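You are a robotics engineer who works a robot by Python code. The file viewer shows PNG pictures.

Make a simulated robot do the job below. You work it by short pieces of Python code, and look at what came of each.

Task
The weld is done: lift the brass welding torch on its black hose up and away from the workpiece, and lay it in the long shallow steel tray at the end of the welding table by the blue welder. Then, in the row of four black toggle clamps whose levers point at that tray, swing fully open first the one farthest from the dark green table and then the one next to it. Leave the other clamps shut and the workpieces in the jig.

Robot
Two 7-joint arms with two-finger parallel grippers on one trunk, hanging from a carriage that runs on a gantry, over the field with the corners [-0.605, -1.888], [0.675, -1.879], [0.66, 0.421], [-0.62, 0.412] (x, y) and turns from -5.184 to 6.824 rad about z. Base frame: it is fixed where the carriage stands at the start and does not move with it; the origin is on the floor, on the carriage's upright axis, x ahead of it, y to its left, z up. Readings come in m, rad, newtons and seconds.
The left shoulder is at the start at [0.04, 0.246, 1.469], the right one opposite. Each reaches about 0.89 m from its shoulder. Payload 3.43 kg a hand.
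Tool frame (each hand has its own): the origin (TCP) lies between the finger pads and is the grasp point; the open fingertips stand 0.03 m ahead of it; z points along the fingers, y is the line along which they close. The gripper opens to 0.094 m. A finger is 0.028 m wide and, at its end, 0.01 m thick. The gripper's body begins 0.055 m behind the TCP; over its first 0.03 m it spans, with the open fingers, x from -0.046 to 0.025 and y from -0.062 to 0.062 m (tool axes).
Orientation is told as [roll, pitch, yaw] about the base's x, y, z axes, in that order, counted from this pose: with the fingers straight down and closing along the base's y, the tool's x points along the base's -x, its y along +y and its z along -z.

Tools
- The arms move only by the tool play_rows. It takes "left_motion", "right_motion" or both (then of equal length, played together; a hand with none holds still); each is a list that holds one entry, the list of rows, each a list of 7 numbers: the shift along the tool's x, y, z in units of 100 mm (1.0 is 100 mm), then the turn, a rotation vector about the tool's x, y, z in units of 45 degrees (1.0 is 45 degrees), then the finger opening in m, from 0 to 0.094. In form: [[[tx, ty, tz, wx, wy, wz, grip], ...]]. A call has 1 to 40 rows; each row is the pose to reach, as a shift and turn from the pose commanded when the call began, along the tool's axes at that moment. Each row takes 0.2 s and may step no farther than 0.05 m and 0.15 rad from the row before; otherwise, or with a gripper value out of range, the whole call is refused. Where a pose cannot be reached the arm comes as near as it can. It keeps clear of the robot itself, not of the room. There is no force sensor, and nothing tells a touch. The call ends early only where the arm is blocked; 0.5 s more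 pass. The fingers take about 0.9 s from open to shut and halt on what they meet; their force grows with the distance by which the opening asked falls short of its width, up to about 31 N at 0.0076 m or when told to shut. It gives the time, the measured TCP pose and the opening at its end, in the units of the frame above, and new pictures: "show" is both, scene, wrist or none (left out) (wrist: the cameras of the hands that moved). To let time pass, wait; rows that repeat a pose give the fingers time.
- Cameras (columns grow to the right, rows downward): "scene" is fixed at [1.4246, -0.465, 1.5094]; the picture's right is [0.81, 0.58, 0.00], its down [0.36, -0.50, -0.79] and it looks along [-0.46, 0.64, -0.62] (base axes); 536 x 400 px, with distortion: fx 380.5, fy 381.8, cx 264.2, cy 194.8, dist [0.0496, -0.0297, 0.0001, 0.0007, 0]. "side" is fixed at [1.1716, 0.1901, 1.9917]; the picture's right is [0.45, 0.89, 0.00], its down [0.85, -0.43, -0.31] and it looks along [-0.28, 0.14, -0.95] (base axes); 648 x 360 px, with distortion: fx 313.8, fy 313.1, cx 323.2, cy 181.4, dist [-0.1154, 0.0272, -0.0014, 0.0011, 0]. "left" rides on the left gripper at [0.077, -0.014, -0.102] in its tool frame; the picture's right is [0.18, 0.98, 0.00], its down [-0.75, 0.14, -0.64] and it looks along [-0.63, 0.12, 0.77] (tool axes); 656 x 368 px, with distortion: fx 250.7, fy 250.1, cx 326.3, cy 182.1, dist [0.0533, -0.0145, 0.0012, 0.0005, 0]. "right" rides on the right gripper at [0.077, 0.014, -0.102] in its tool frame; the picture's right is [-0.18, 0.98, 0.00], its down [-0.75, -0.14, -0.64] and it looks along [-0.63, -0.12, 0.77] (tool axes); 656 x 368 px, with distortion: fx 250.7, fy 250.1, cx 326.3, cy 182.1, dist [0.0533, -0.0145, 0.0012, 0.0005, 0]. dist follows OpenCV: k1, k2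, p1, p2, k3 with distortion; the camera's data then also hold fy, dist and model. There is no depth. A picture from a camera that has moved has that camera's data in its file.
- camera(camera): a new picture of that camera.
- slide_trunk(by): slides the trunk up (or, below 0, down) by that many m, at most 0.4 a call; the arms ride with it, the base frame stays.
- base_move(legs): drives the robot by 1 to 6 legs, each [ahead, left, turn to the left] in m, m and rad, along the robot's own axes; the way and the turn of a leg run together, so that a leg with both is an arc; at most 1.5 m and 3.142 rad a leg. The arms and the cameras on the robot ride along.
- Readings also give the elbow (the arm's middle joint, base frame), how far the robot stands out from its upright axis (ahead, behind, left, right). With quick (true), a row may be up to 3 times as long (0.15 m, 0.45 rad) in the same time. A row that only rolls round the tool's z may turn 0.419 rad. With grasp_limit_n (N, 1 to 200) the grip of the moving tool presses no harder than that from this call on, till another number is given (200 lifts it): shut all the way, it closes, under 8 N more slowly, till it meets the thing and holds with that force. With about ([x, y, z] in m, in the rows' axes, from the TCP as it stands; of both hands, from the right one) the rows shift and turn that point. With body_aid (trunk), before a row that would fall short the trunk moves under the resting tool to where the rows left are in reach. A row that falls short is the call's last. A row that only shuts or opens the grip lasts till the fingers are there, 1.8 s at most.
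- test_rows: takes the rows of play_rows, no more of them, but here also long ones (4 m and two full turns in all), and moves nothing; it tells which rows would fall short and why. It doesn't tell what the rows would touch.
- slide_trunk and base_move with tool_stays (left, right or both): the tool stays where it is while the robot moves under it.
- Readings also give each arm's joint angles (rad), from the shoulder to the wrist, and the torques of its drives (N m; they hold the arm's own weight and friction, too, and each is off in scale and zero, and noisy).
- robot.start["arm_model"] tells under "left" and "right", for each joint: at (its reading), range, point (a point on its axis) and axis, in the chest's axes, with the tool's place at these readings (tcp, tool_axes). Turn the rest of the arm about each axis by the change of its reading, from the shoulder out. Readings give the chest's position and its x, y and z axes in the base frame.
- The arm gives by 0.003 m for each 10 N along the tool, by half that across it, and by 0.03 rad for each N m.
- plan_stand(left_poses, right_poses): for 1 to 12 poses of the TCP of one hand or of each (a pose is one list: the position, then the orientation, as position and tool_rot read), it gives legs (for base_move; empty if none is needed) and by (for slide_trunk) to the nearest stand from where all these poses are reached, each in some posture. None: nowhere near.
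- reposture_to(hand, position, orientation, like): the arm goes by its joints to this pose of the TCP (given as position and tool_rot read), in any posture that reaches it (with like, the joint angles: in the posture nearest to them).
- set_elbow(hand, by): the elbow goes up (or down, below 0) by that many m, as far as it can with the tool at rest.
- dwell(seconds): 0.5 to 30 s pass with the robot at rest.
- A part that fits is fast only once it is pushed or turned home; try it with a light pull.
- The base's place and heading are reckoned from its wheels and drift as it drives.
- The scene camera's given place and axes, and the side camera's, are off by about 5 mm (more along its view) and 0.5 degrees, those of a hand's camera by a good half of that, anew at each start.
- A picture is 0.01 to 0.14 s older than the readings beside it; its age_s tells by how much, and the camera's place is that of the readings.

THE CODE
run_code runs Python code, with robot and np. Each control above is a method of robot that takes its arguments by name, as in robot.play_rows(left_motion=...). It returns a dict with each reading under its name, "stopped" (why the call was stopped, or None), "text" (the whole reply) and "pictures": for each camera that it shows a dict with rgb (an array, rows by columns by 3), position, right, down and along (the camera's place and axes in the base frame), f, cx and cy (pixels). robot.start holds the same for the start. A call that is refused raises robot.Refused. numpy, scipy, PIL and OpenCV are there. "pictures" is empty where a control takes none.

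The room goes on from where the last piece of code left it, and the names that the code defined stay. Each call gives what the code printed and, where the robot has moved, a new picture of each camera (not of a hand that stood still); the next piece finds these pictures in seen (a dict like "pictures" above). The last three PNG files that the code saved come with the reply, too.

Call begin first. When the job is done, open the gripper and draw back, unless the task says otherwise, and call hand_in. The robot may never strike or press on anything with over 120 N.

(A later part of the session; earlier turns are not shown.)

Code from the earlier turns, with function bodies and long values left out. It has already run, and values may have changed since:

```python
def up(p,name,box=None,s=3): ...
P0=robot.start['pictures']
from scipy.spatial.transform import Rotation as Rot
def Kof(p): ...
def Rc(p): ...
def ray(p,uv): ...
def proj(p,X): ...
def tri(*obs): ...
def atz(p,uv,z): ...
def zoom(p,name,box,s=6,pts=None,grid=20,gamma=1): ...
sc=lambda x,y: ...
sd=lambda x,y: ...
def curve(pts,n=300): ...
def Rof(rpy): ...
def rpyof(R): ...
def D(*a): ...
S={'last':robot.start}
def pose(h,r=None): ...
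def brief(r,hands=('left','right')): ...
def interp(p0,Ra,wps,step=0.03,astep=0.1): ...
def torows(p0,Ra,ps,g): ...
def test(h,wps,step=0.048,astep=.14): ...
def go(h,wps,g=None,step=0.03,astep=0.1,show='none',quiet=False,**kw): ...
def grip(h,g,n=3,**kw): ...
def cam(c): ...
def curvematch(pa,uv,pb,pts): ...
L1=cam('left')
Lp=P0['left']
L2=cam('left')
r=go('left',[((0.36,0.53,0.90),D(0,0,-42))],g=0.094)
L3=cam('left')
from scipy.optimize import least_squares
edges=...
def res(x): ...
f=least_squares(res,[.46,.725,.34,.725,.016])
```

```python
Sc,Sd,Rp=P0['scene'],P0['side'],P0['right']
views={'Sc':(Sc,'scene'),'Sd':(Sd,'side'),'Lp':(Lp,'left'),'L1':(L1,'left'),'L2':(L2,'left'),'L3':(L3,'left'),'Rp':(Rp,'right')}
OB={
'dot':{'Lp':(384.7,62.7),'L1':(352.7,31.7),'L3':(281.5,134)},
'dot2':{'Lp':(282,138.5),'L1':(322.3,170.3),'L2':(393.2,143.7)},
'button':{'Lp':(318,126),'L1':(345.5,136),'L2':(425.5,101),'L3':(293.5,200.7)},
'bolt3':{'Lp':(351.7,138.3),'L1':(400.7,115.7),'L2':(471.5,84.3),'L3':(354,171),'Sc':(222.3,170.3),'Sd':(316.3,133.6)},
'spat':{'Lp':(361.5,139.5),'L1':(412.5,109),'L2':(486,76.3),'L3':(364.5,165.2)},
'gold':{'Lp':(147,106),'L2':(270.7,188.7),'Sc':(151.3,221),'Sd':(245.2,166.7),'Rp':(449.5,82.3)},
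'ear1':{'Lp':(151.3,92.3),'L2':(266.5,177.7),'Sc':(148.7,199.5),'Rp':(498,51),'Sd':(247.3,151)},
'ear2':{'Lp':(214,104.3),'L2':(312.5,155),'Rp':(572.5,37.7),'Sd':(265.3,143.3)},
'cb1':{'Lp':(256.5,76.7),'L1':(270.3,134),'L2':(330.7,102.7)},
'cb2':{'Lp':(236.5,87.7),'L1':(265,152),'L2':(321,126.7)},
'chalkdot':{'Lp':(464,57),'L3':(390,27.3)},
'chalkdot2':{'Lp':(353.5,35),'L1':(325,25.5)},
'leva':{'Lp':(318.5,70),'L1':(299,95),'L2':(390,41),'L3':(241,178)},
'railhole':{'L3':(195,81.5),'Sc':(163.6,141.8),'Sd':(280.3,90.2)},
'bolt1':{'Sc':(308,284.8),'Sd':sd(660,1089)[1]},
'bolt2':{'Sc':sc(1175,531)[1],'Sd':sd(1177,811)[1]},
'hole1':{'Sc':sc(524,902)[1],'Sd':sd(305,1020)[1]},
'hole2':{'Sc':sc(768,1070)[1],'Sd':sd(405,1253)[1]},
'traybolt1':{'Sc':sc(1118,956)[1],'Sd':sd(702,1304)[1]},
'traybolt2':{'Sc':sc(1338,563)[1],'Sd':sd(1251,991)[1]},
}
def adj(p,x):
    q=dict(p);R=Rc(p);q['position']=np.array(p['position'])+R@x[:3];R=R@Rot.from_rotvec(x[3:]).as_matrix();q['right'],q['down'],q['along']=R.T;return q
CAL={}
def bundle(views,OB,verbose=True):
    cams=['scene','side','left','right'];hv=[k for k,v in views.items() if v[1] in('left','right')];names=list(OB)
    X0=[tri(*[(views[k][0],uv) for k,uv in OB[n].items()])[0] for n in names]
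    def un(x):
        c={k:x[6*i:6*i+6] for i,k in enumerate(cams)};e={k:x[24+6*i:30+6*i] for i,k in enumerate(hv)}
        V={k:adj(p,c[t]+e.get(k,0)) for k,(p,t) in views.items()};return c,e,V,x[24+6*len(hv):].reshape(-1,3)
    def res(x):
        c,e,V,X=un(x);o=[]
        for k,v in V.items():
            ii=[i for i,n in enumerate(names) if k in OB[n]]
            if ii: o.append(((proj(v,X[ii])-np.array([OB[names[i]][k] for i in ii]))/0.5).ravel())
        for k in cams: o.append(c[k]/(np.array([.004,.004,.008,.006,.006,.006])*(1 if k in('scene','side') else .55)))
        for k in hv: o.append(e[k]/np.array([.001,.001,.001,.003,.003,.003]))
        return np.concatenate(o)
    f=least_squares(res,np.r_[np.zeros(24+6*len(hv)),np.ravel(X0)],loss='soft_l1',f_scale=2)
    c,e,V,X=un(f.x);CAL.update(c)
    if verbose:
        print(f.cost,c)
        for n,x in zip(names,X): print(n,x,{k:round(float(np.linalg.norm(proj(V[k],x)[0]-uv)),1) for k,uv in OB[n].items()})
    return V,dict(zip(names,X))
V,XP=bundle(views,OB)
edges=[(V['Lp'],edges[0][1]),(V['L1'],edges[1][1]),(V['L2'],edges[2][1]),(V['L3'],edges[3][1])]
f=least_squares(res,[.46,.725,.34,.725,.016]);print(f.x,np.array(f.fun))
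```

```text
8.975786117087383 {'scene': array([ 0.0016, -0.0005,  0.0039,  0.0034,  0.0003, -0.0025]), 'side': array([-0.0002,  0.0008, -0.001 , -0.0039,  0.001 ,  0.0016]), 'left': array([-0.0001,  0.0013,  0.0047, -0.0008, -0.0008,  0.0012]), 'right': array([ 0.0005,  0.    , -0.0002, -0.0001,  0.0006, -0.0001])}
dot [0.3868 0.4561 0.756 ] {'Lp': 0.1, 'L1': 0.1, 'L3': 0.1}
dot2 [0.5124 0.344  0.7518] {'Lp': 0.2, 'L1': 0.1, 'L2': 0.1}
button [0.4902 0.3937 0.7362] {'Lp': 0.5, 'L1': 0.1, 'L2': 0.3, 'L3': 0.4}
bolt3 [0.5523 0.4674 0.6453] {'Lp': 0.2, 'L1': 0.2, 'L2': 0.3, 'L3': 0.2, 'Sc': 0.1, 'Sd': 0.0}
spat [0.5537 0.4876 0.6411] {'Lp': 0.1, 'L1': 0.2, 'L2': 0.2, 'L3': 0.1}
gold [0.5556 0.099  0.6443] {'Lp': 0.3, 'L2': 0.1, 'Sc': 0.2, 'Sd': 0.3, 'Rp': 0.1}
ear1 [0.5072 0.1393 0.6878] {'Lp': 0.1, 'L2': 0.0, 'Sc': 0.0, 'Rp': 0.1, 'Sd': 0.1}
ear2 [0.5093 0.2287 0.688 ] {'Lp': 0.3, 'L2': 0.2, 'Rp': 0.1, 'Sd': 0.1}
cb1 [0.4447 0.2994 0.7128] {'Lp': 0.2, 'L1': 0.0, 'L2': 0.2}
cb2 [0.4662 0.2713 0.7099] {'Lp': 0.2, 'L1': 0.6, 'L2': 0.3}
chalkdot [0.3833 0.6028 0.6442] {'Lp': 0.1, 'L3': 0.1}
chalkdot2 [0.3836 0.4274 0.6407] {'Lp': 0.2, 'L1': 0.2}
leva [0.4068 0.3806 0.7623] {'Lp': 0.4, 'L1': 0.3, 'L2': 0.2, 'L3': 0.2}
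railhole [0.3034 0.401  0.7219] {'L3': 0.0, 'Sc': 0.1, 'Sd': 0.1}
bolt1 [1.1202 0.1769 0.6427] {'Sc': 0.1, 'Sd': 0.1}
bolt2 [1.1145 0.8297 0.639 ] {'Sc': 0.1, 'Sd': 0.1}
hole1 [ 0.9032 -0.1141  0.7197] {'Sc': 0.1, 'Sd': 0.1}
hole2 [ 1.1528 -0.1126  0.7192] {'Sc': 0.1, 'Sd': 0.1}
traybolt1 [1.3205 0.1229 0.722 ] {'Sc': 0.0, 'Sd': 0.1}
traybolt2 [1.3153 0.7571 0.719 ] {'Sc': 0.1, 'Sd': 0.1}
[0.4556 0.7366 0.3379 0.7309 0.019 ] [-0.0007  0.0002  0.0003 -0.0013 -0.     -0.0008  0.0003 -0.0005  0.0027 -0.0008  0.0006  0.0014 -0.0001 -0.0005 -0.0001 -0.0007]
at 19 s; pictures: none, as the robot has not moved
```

```python
gp=np.array([0.4154,0.4303,0.7354]); Rg=D(0,1.8,-41.7)
print(Rg[:,2],-Rg[:,0])
r=go('left',[(gp+[0,0,0.12],Rg),(gp+[0,0,0.07],Rg)],g=0.07)
L4=cam('left'); zoom(adj(L4,CAL['left']),'a.png',(170,0,480,240),4,pts=[gp,XP['leva'],XP['dot'],XP['button']])
```

```text
[-0.0235  0.0209 -0.9995] [ 0.7463 -0.6649 -0.0314]
t 20.7 stopped None base [-0.0001, -0.001, -0.001] chest [0.0012, 0.0009, 1.3484]
  left [0.4156, 0.4292, 0.8054] [  0.    2.1 -41.7] op 0.0699 
    q [0.075, 0.059, 0.478, 1.513, -0.316, -1.621, -0.894] tq [8.46, 7.97, -1.23, 9.03, 0.13, -0.06, -0.03] elb [0.0936, 0.2797, 1.0142]
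at 21 s; pictures: scene, left, side, a.png
```

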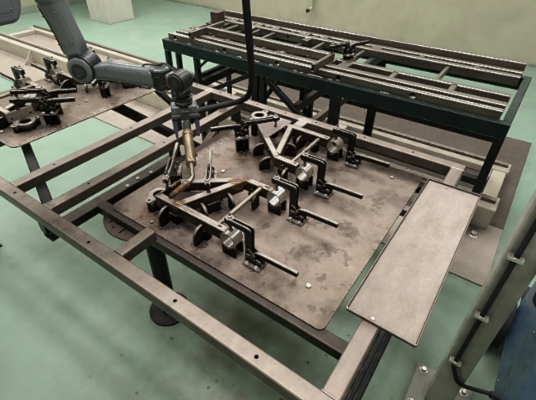

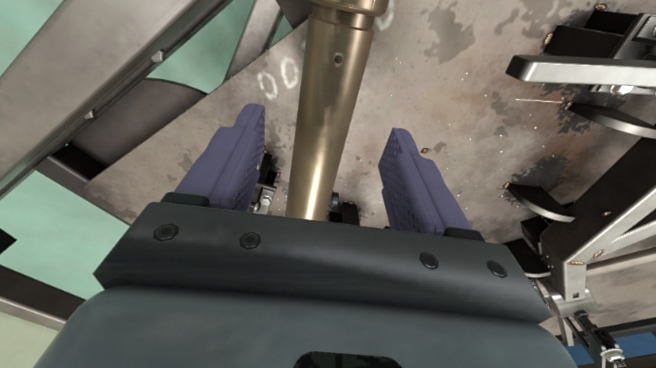

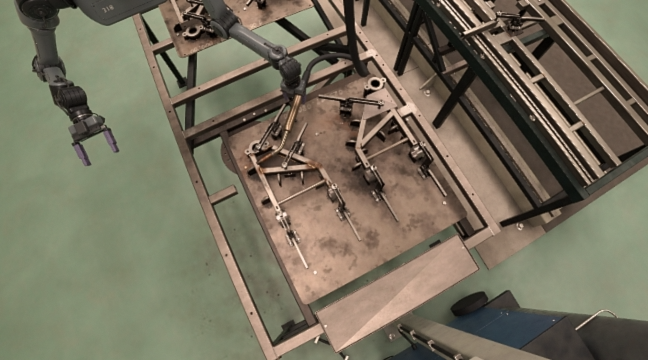

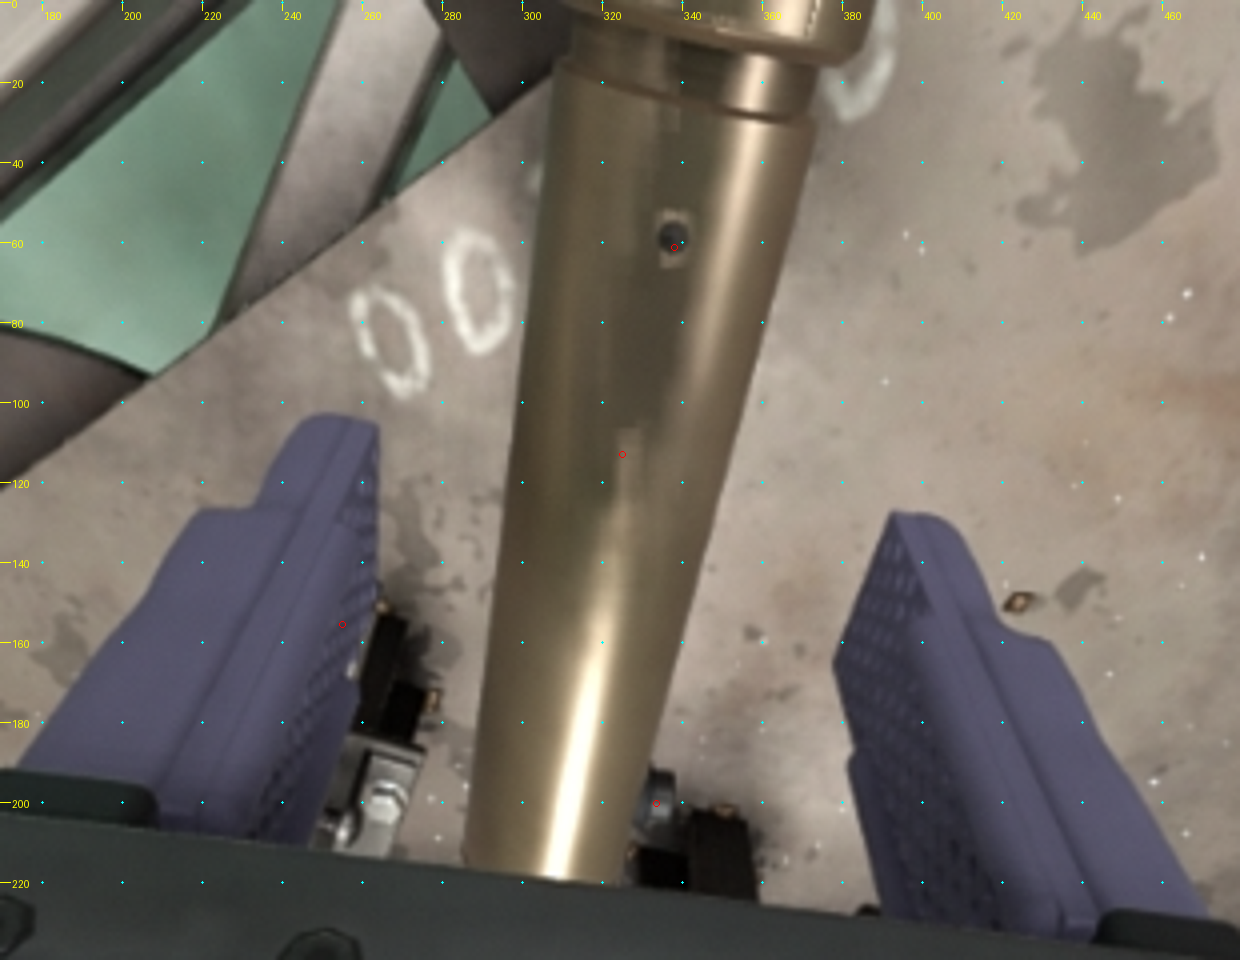

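```python
gp2=gp+[0,0,0.012]
r=go('left',[(gp2,Rg)],g=0.062,step=.015)
r=grip('left',0.0,n=4)
L5=cam('left')
zoom(cam('scene'),'a.png',(130,80,290,240),6,gamma=.7)
```

```text
t 21.8 stopped None base [-0.0001, -0.001, -0.001] chest [0.0012, 0.0008, 1.3483]
  left [0.4142, 0.4322, 0.7472] [ -0.1   2.1 -41.7] op 0.062 
    q [0.079, 0.11, 0.422, 1.323, -0.291, -1.45, -0.869] tq [8.25, 8.39, -0.43, 9.03, 0.05, 0.06, -0.06] elb [0.0937, 0.2963, 1.0172]
t 23.3 stopped None base [-0.0001, -0.001, -0.001] chest [0.0009, 0.0007, 1.3483]
  left [0.4138, 0.4321, 0.7475] [ -0.2   1.8 -41.7] op 0.0383 
    q [0.08, 0.105, 0.433, 1.323, -0.297, -1.45, -0.874] tq [8.99, 9.39, -0.59, 8.91, 0.15, 0.35, -0.03] elb [0.0975, 0.2929, 1.0172]
at 23 s; pictures: scene, left, side, a.png
```

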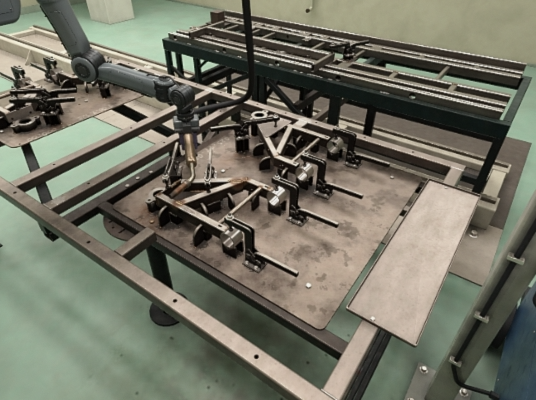

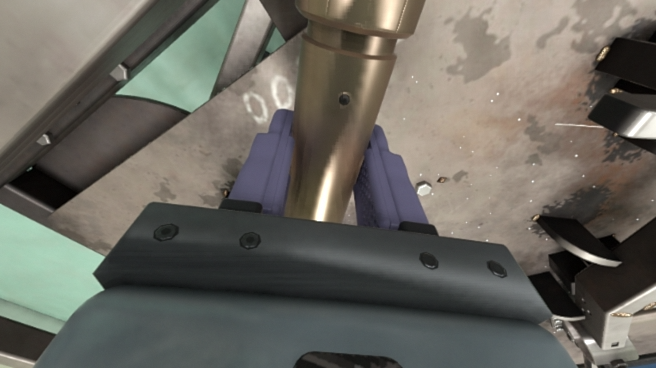

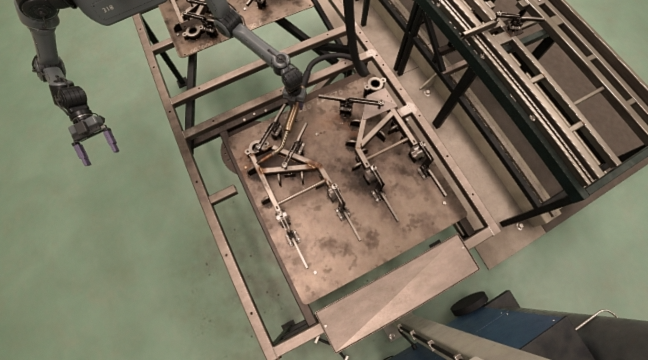

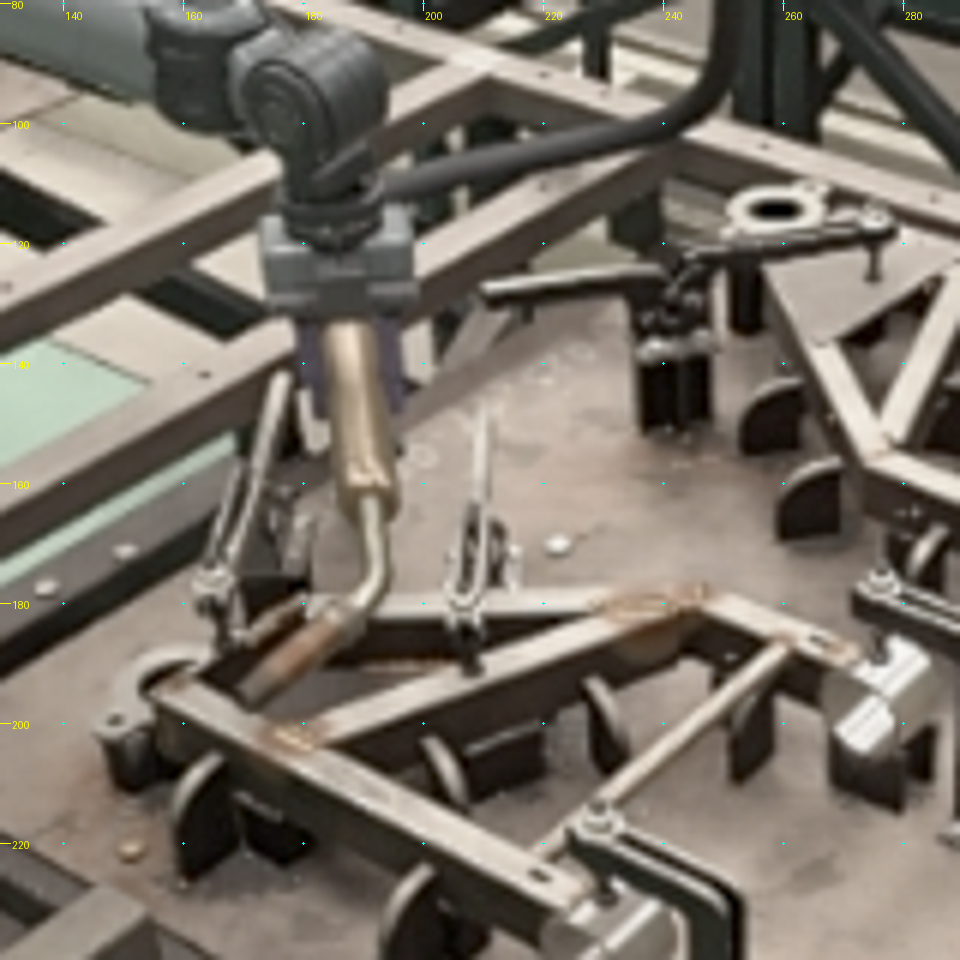

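```python
r=go('left',[(gp2+[0,0,0.05],Rg)],step=.008)
L6=cam('left')
zoom(cam('scene'),'a.png',(130,60,290,220),6,gamma=.7)
```

```text
t 26.2 stopped None base [-0.0001, -0.001, -0.001] chest [-0.0006, -0.0017, 1.3495]
  left [0.4169, 0.4308, 0.7961] [  0.    1.8 -41.8] op 0.0383 
    q [0.079, 0.066, 0.478, 1.482, -0.33, -1.593, -0.883] tq [13.1, 11.91, -0.64, 13.01, 0.12, -0.14, 0.03] elb [0.095, 0.2816, 1.0159]
at 26 s; pictures: scene, left, side, a.png
```

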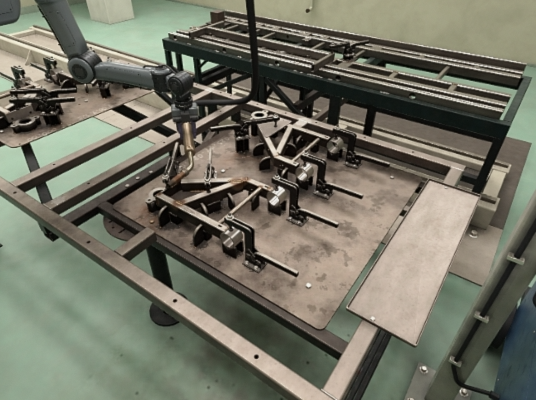

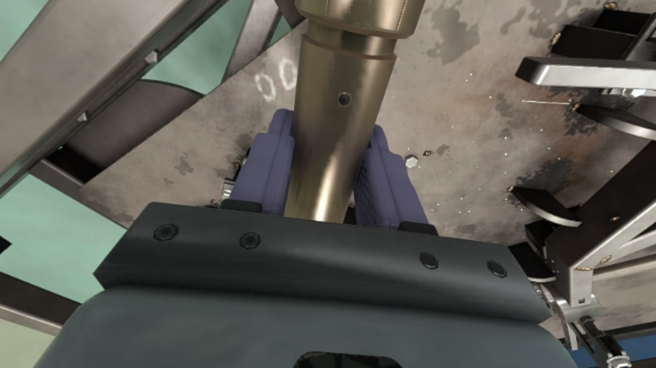

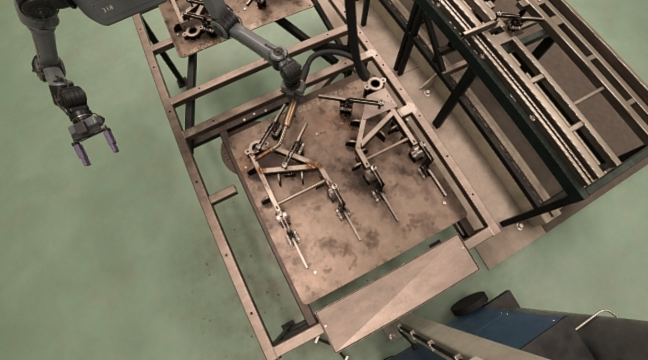

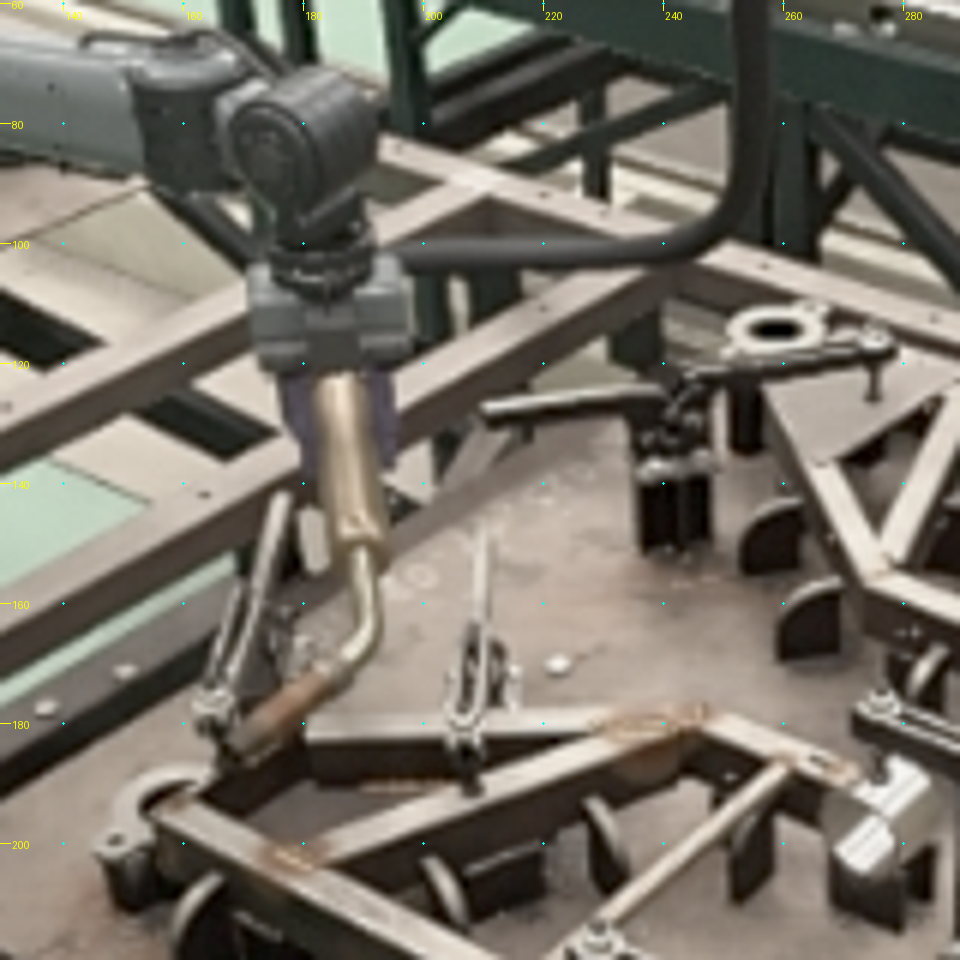

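```python
r=go('left',[((0.415,0.41,0.89),Rg)],step=.012)
r=robot.slide_trunk(by=0.15); brief(r)
L7=cam('left')
up(cam('scene'),'a.png',(100,0,400,240),4); up(cam('side'),'b.png',(200,0,460,200),4)
```

```text
t 28.4 stopped None base [-0.0001, -0.001, -0.001] chest [-0.0007, -0.0017, 1.3495]
  left [0.4148, 0.4084, 0.8919] [ -0.2   1.6 -41.6] op 0.0383 
    q [0.105, -0.024, 0.515, 1.765, -0.337, -1.871, -0.915] tq [13.05, 10.4, -2.34, 12.78, -0.06, 0.09, 0.01] elb [0.0989, 0.2524, 1.0141]
t 30.8 stopped None base [-0.0001, -0.001, -0.001] chest [-0.0006, -0.0005, 1.499]
  left [0.4151, 0.4098, 1.0405] [  0.1   1.8 -41.5] op 0.0384 
    q [0.106, -0.03, 0.524, 1.766, -0.372, -1.869, -0.887] tq [13.88, 9.35, -2.32, 13.5, -0.04, 0.05, 0.0] elb [0.1025, 0.2531, 1.1629]
  right [0.4799, -0.2976, 1.2493] [ -0.3 -65.    0.1] op 0.0942 
    q [-0.276, 0.565, 0.03, 2.374, -0.188, -0.934, 0.707] tq [8.54, 5.01, 7.38, 5.57, 0.68, 1.11, 0.07] elb [-0.0078, -0.4298, 1.2158]
at 32 s; pictures: scene, right, left, side, a.png, b.png
```

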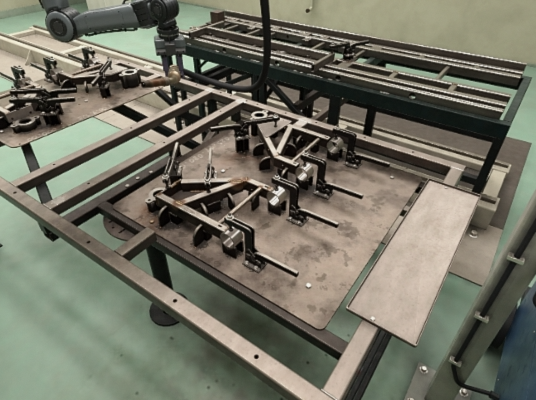

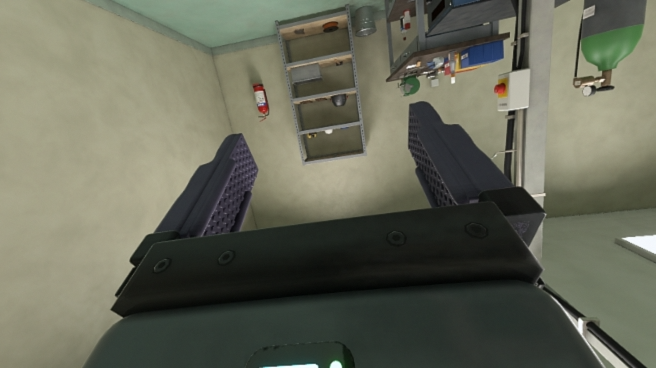

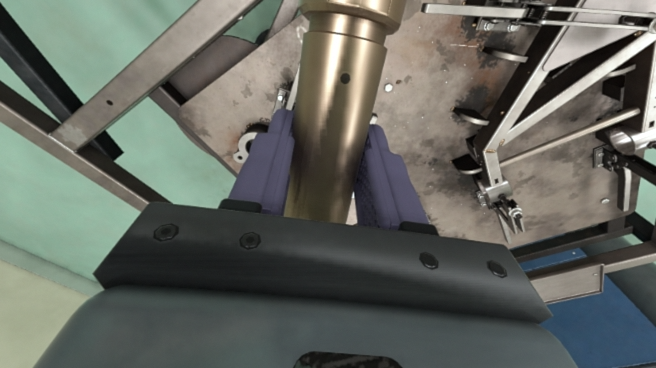

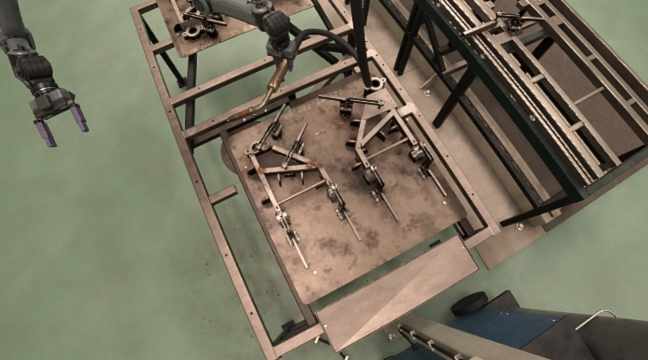

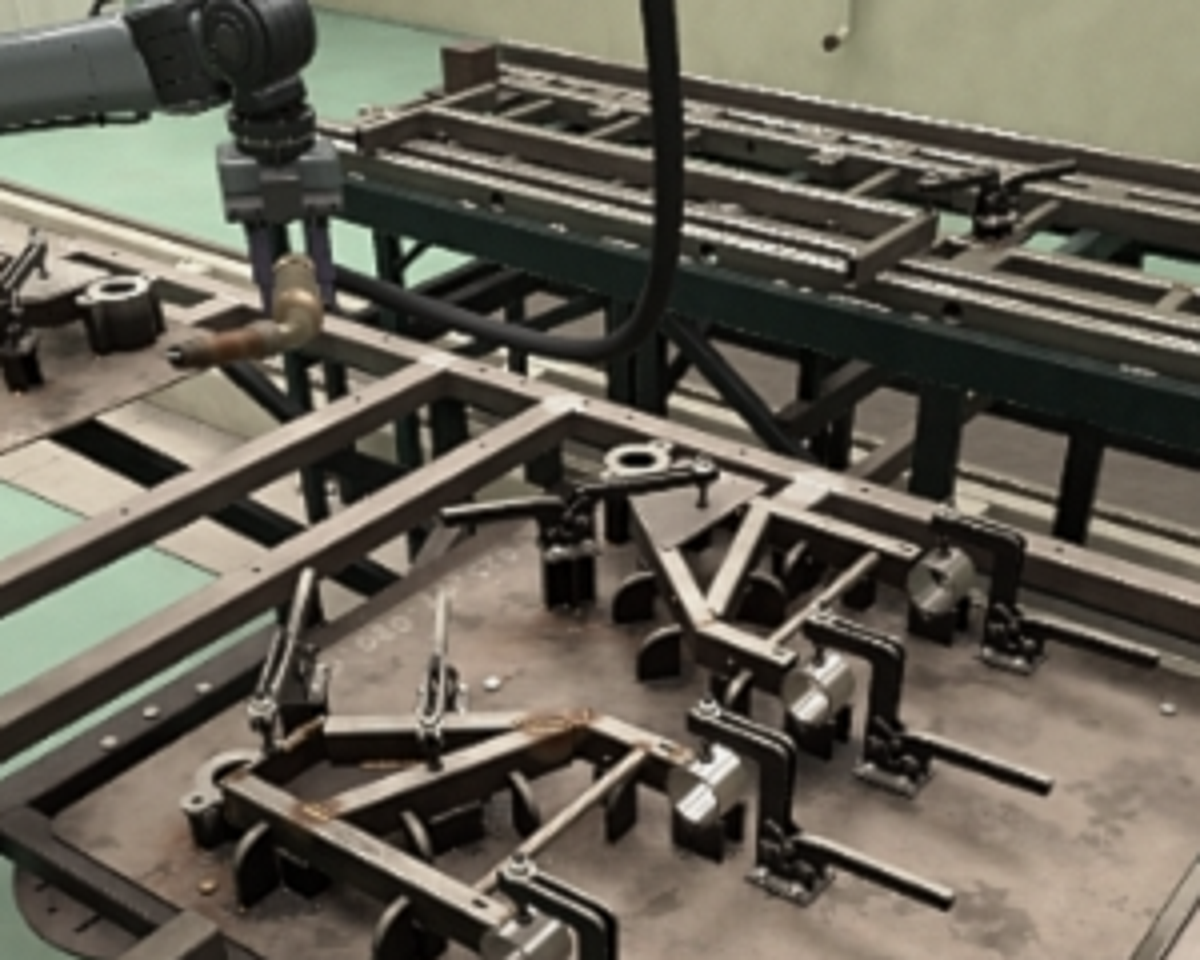

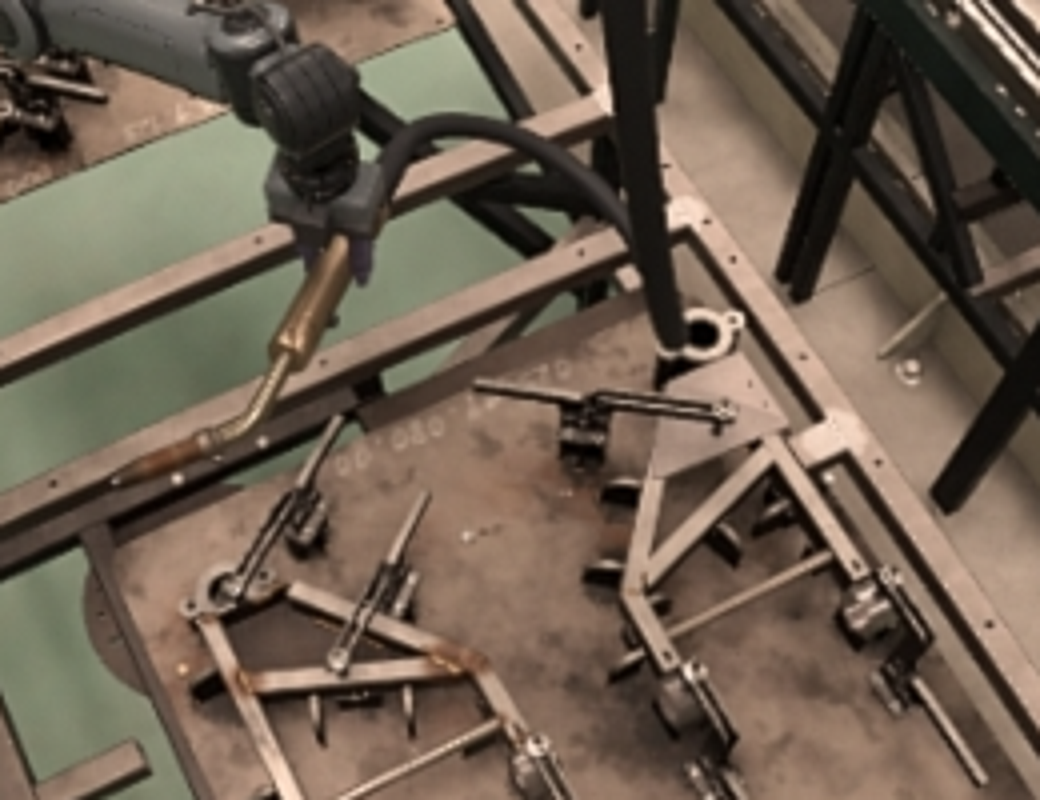

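```python
def cc(c): return adj(cam(c),CAL[c])
a,b=adj(seen['scene'],CAL['scene']),adj(seen['side'],CAL['side'])
print('tip',tri((a,(143.6,88.4)),(b,(227.6,119.9))))
print('front',tri((a,(174.3,78)),(b,(271.3,87))))
print('tip0',tri((V['Sc'],(170.3,195.3)),(V['Sd'],(256.5,162)),(V['Rp'],(509.5,129))))
r=robot.base_move(legs=[[0,-0.25,0]]); brief(r)
L8=cam('left')
up(cam('scene'),'a.png',(0,0,400,240),3); up(cam('side'),'b.png',(100,0,460,200),3)
```

```text
tip (array([0.5927, 0.142 , 1.1046]), [0.0044, 0.0044])
front (array([0.509 , 0.3246, 1.0569]), [0.0039, 0.0039])
tip0 (array([0.602 , 0.1565, 0.7379]), [0.0021, 0.0025, 0.0032])
t 35.4 stopped None base [-0.0014, -0.2468, -0.004] chest [-0.0009, -0.2476, 1.4987]
  left [0.4157, 0.16, 1.0409] [  0.1   1.8 -41.5] op 0.0383 
    q [0.106, -0.031, 0.522, 1.766, -0.372, -1.873, -0.885] tq [13.34, 10.37, -2.25, 13.27, -0.1, 0.15, -0.12] elb [0.1046, 0.0041, 1.1618]
  right [0.4782, -0.5455, 1.2498] [ -0.3 -65.    0. ] op 0.0942 
    q [-0.274, 0.565, 0.03, 2.374, -0.19, -0.935, 0.709] tq [8.42, 4.69, 7.21, 5.43, 0.68, 1.26, 0.08] elb [-0.0077, -0.6768, 1.2135]
at 36 s; pictures: scene, right, left, side, a.png, b.png
```

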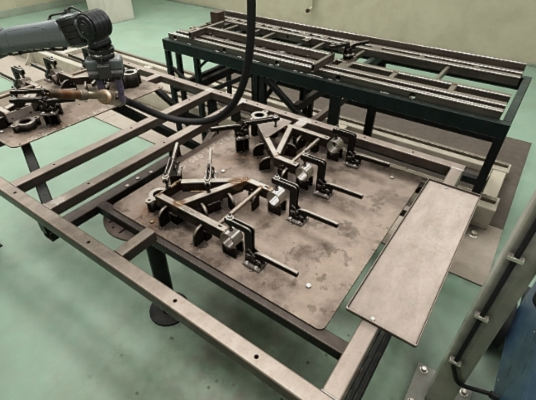

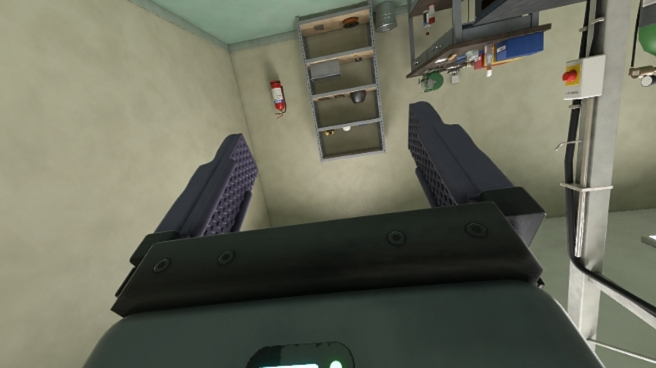

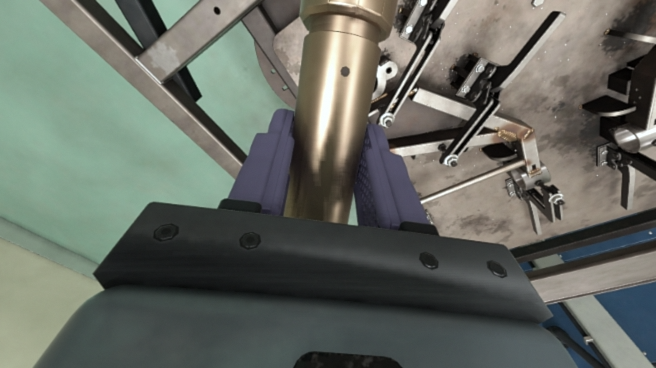

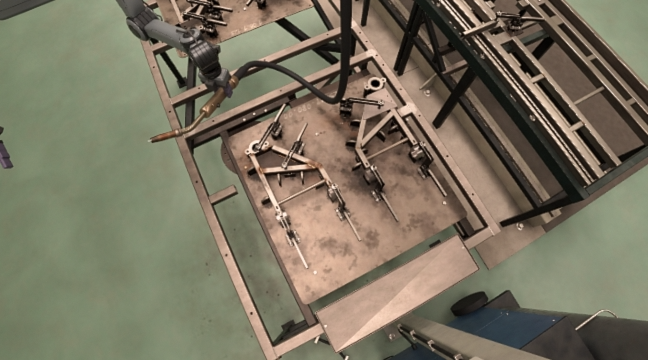

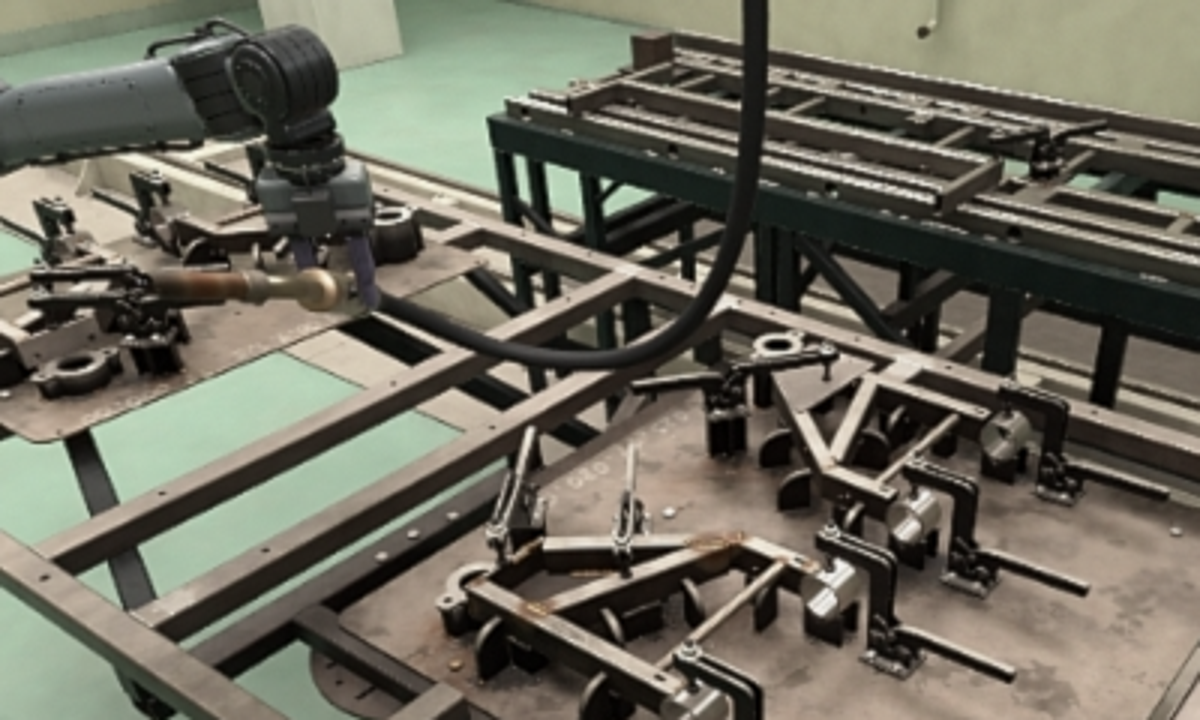

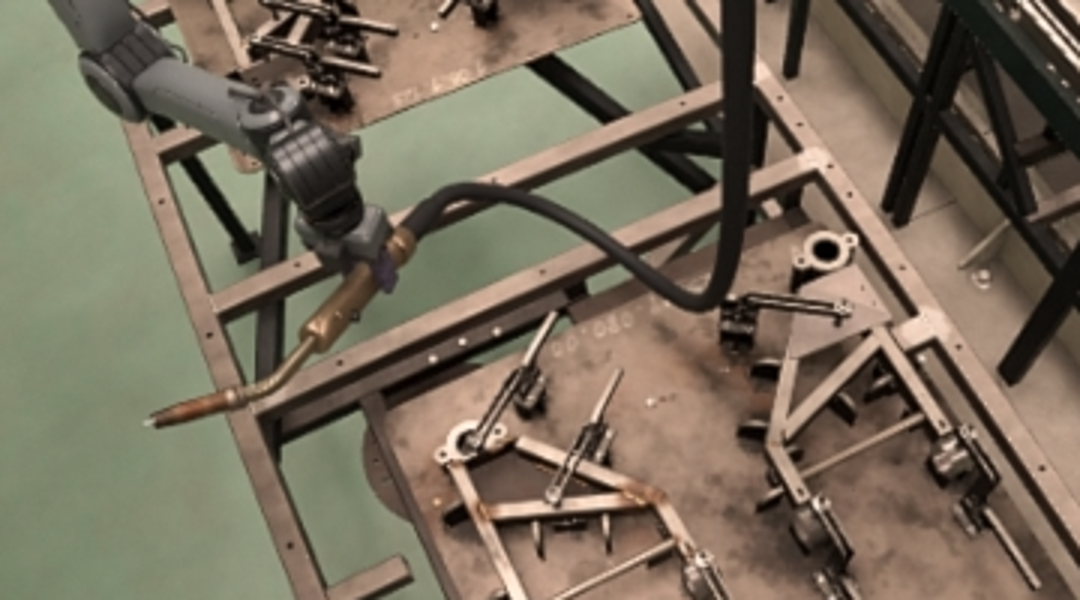

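```python
r=go('left',[((0.45,0.15,1.05),D(0,2,-70))],step=.012,astep=.05)
r=robot.base_move(legs=[[0.35,0,0]]); brief(r)
L9=cam('left')
up(cam('scene'),'a.png',(0,0,400,240),3); up(cam('side'),'b.png',(100,0,460,260),3)
```

```text
t 38.5 stopped None base [-0.0014, -0.2473, -0.008] chest [-0.0009, -0.2478, 1.4987]
  left [0.4494, 0.1493, 1.0506] [  0.2   2.5 -70.2] op 0.0387 
    q [0.195, -0.024, 0.511, 1.688, -0.541, -1.878, -1.204] tq [15.04, 9.13, -2.63, 13.18, 0.0, 0.2, -0.02] elb [0.1321, 0.0059, 1.17]
t 41.2 stopped None base [0.3434, -0.2494, -0.012] chest [0.3403, -0.2477, 1.4995]
  left [0.7943, 0.1481, 1.0514] [  0.    1.7 -70.4] op 0.0001 
    q [0.204, -0.03, 0.527, 1.681, -0.538, -1.881, -1.216] tq [10.3, 5.13, -2.2, 8.59, 0.07, 0.02, -0.03] elb [0.477, 0.0023, 1.1686]
  right [0.8183, -0.5491, 1.2496] [ -0.2 -64.9  -0.5] op 0.0942 
    q [-0.276, 0.565, 0.03, 2.374, -0.188, -0.934, 0.709] tq [8.29, 4.81, 7.23, 5.32, 0.76, 1.22, 0.02] elb [0.3295, -0.676, 1.2168]
at 42 s; pictures: scene, right, left, side, a.png, b.png
```

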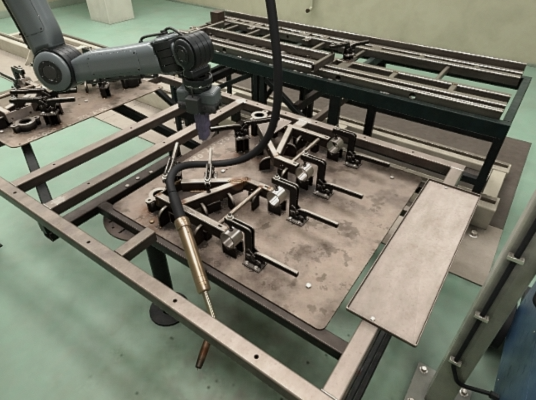

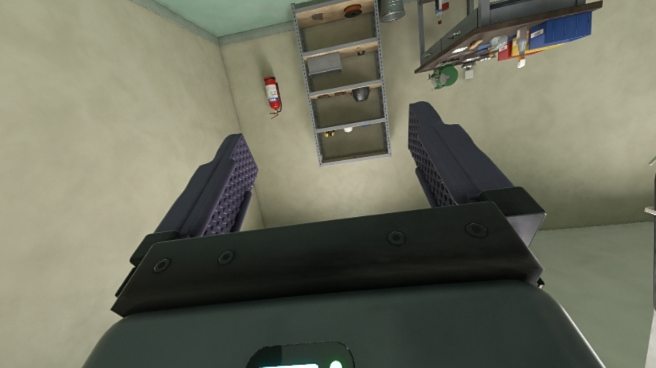

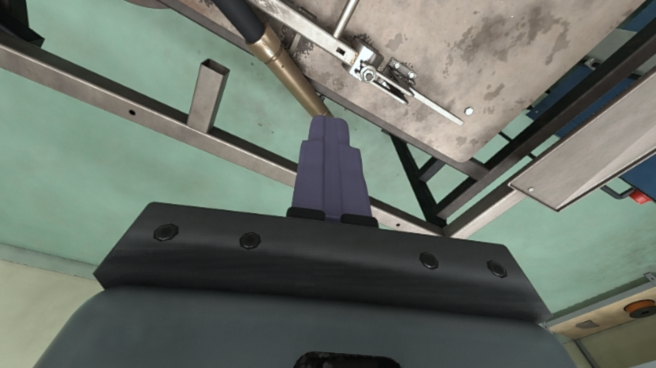

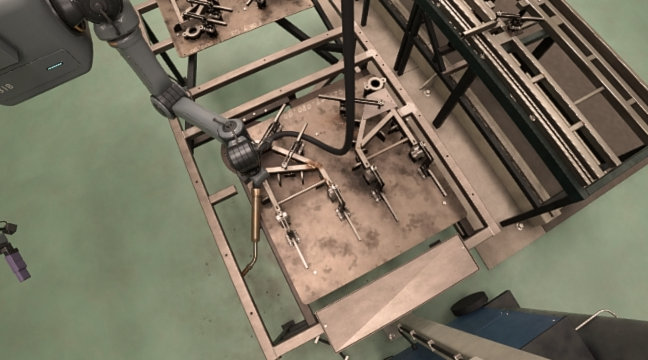

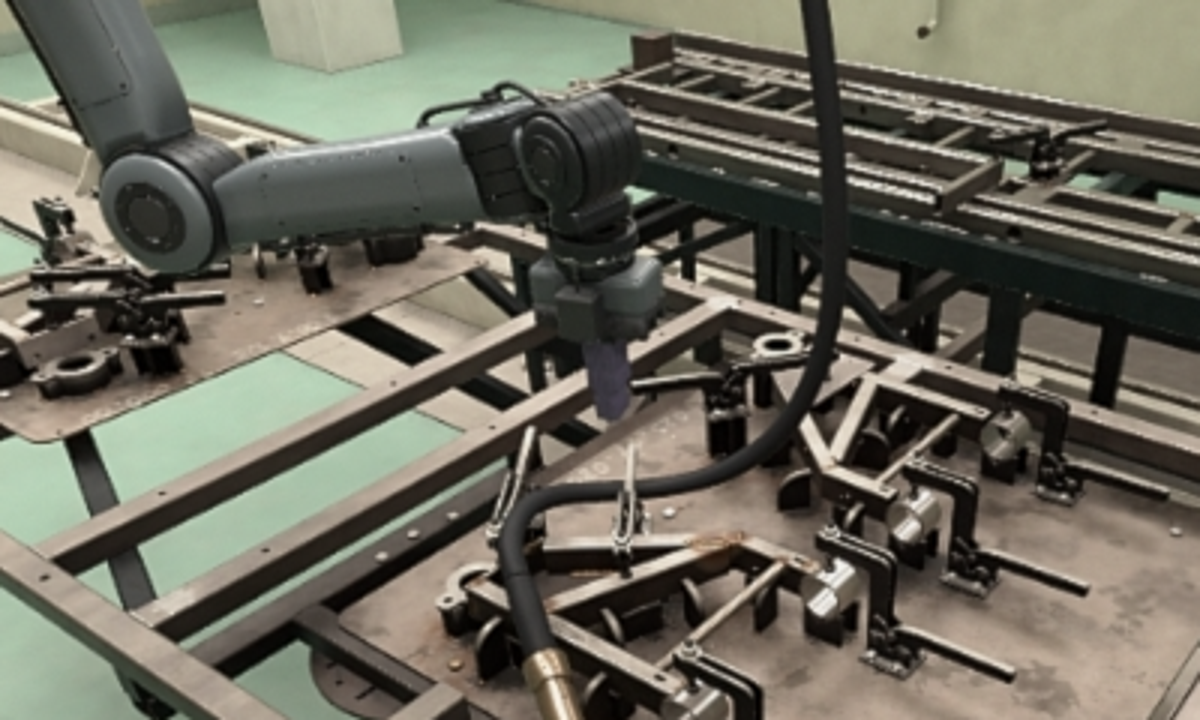

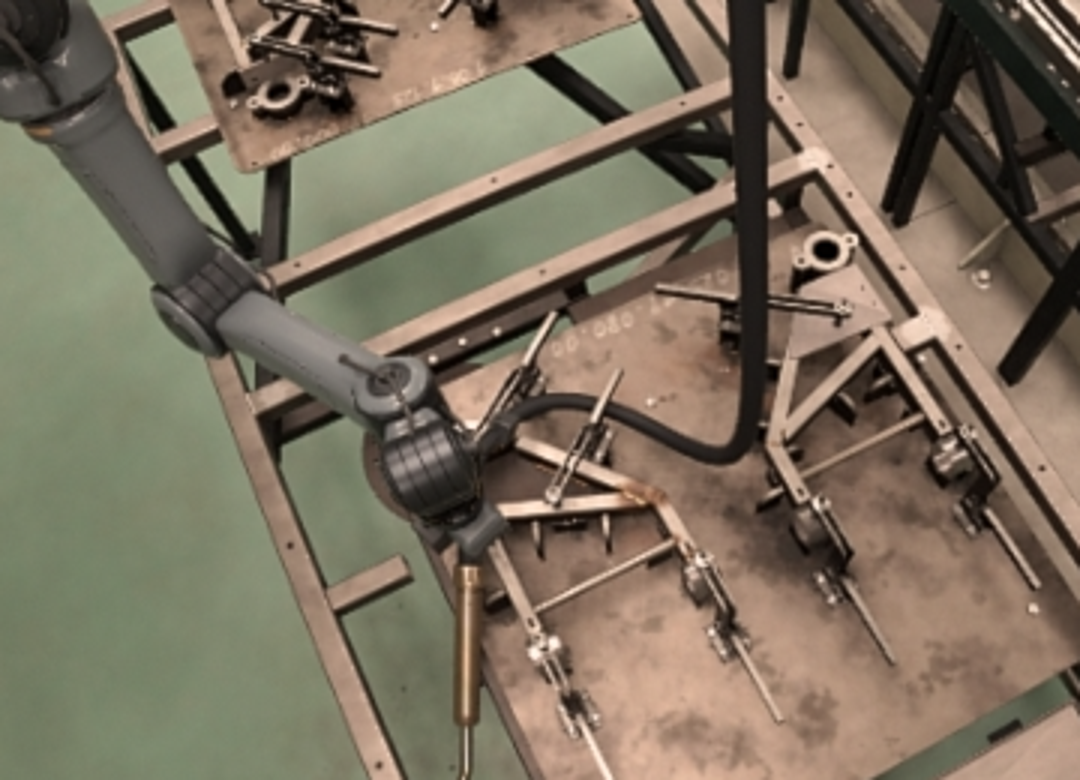

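```python
r=robot.dwell(seconds=1.5); brief(r,())
A1,B1=cc('scene'),cc('side')
zoom(A1,'a.png',(130,140,290,390),5,gamma=.7); zoom(B1,'b.png',(200,130,330,300),7,gamma=.7)
d=np.abs(A1['rgb'].astype(float)-P0['scene']['rgb']).max(2); d2=np.abs(B1['rgb'].astype(float)-P0['side']['rgb']).max(2)
im=np.zeros((400,536+400),np.uint8); im[:,:536]=np.clip(d*3,0,255); im[:360,536:]=np.clip(d2*3,0,255)[:,150:550]; up(im,'c.png',s=1.8)
```

```text
t 44.1 stopped None base [0.3437, -0.2494, -0.012] chest [0.3407, -0.2477, 1.4995]
at 44 s; pictures: scene, side, a.png, b.png, c.png
```

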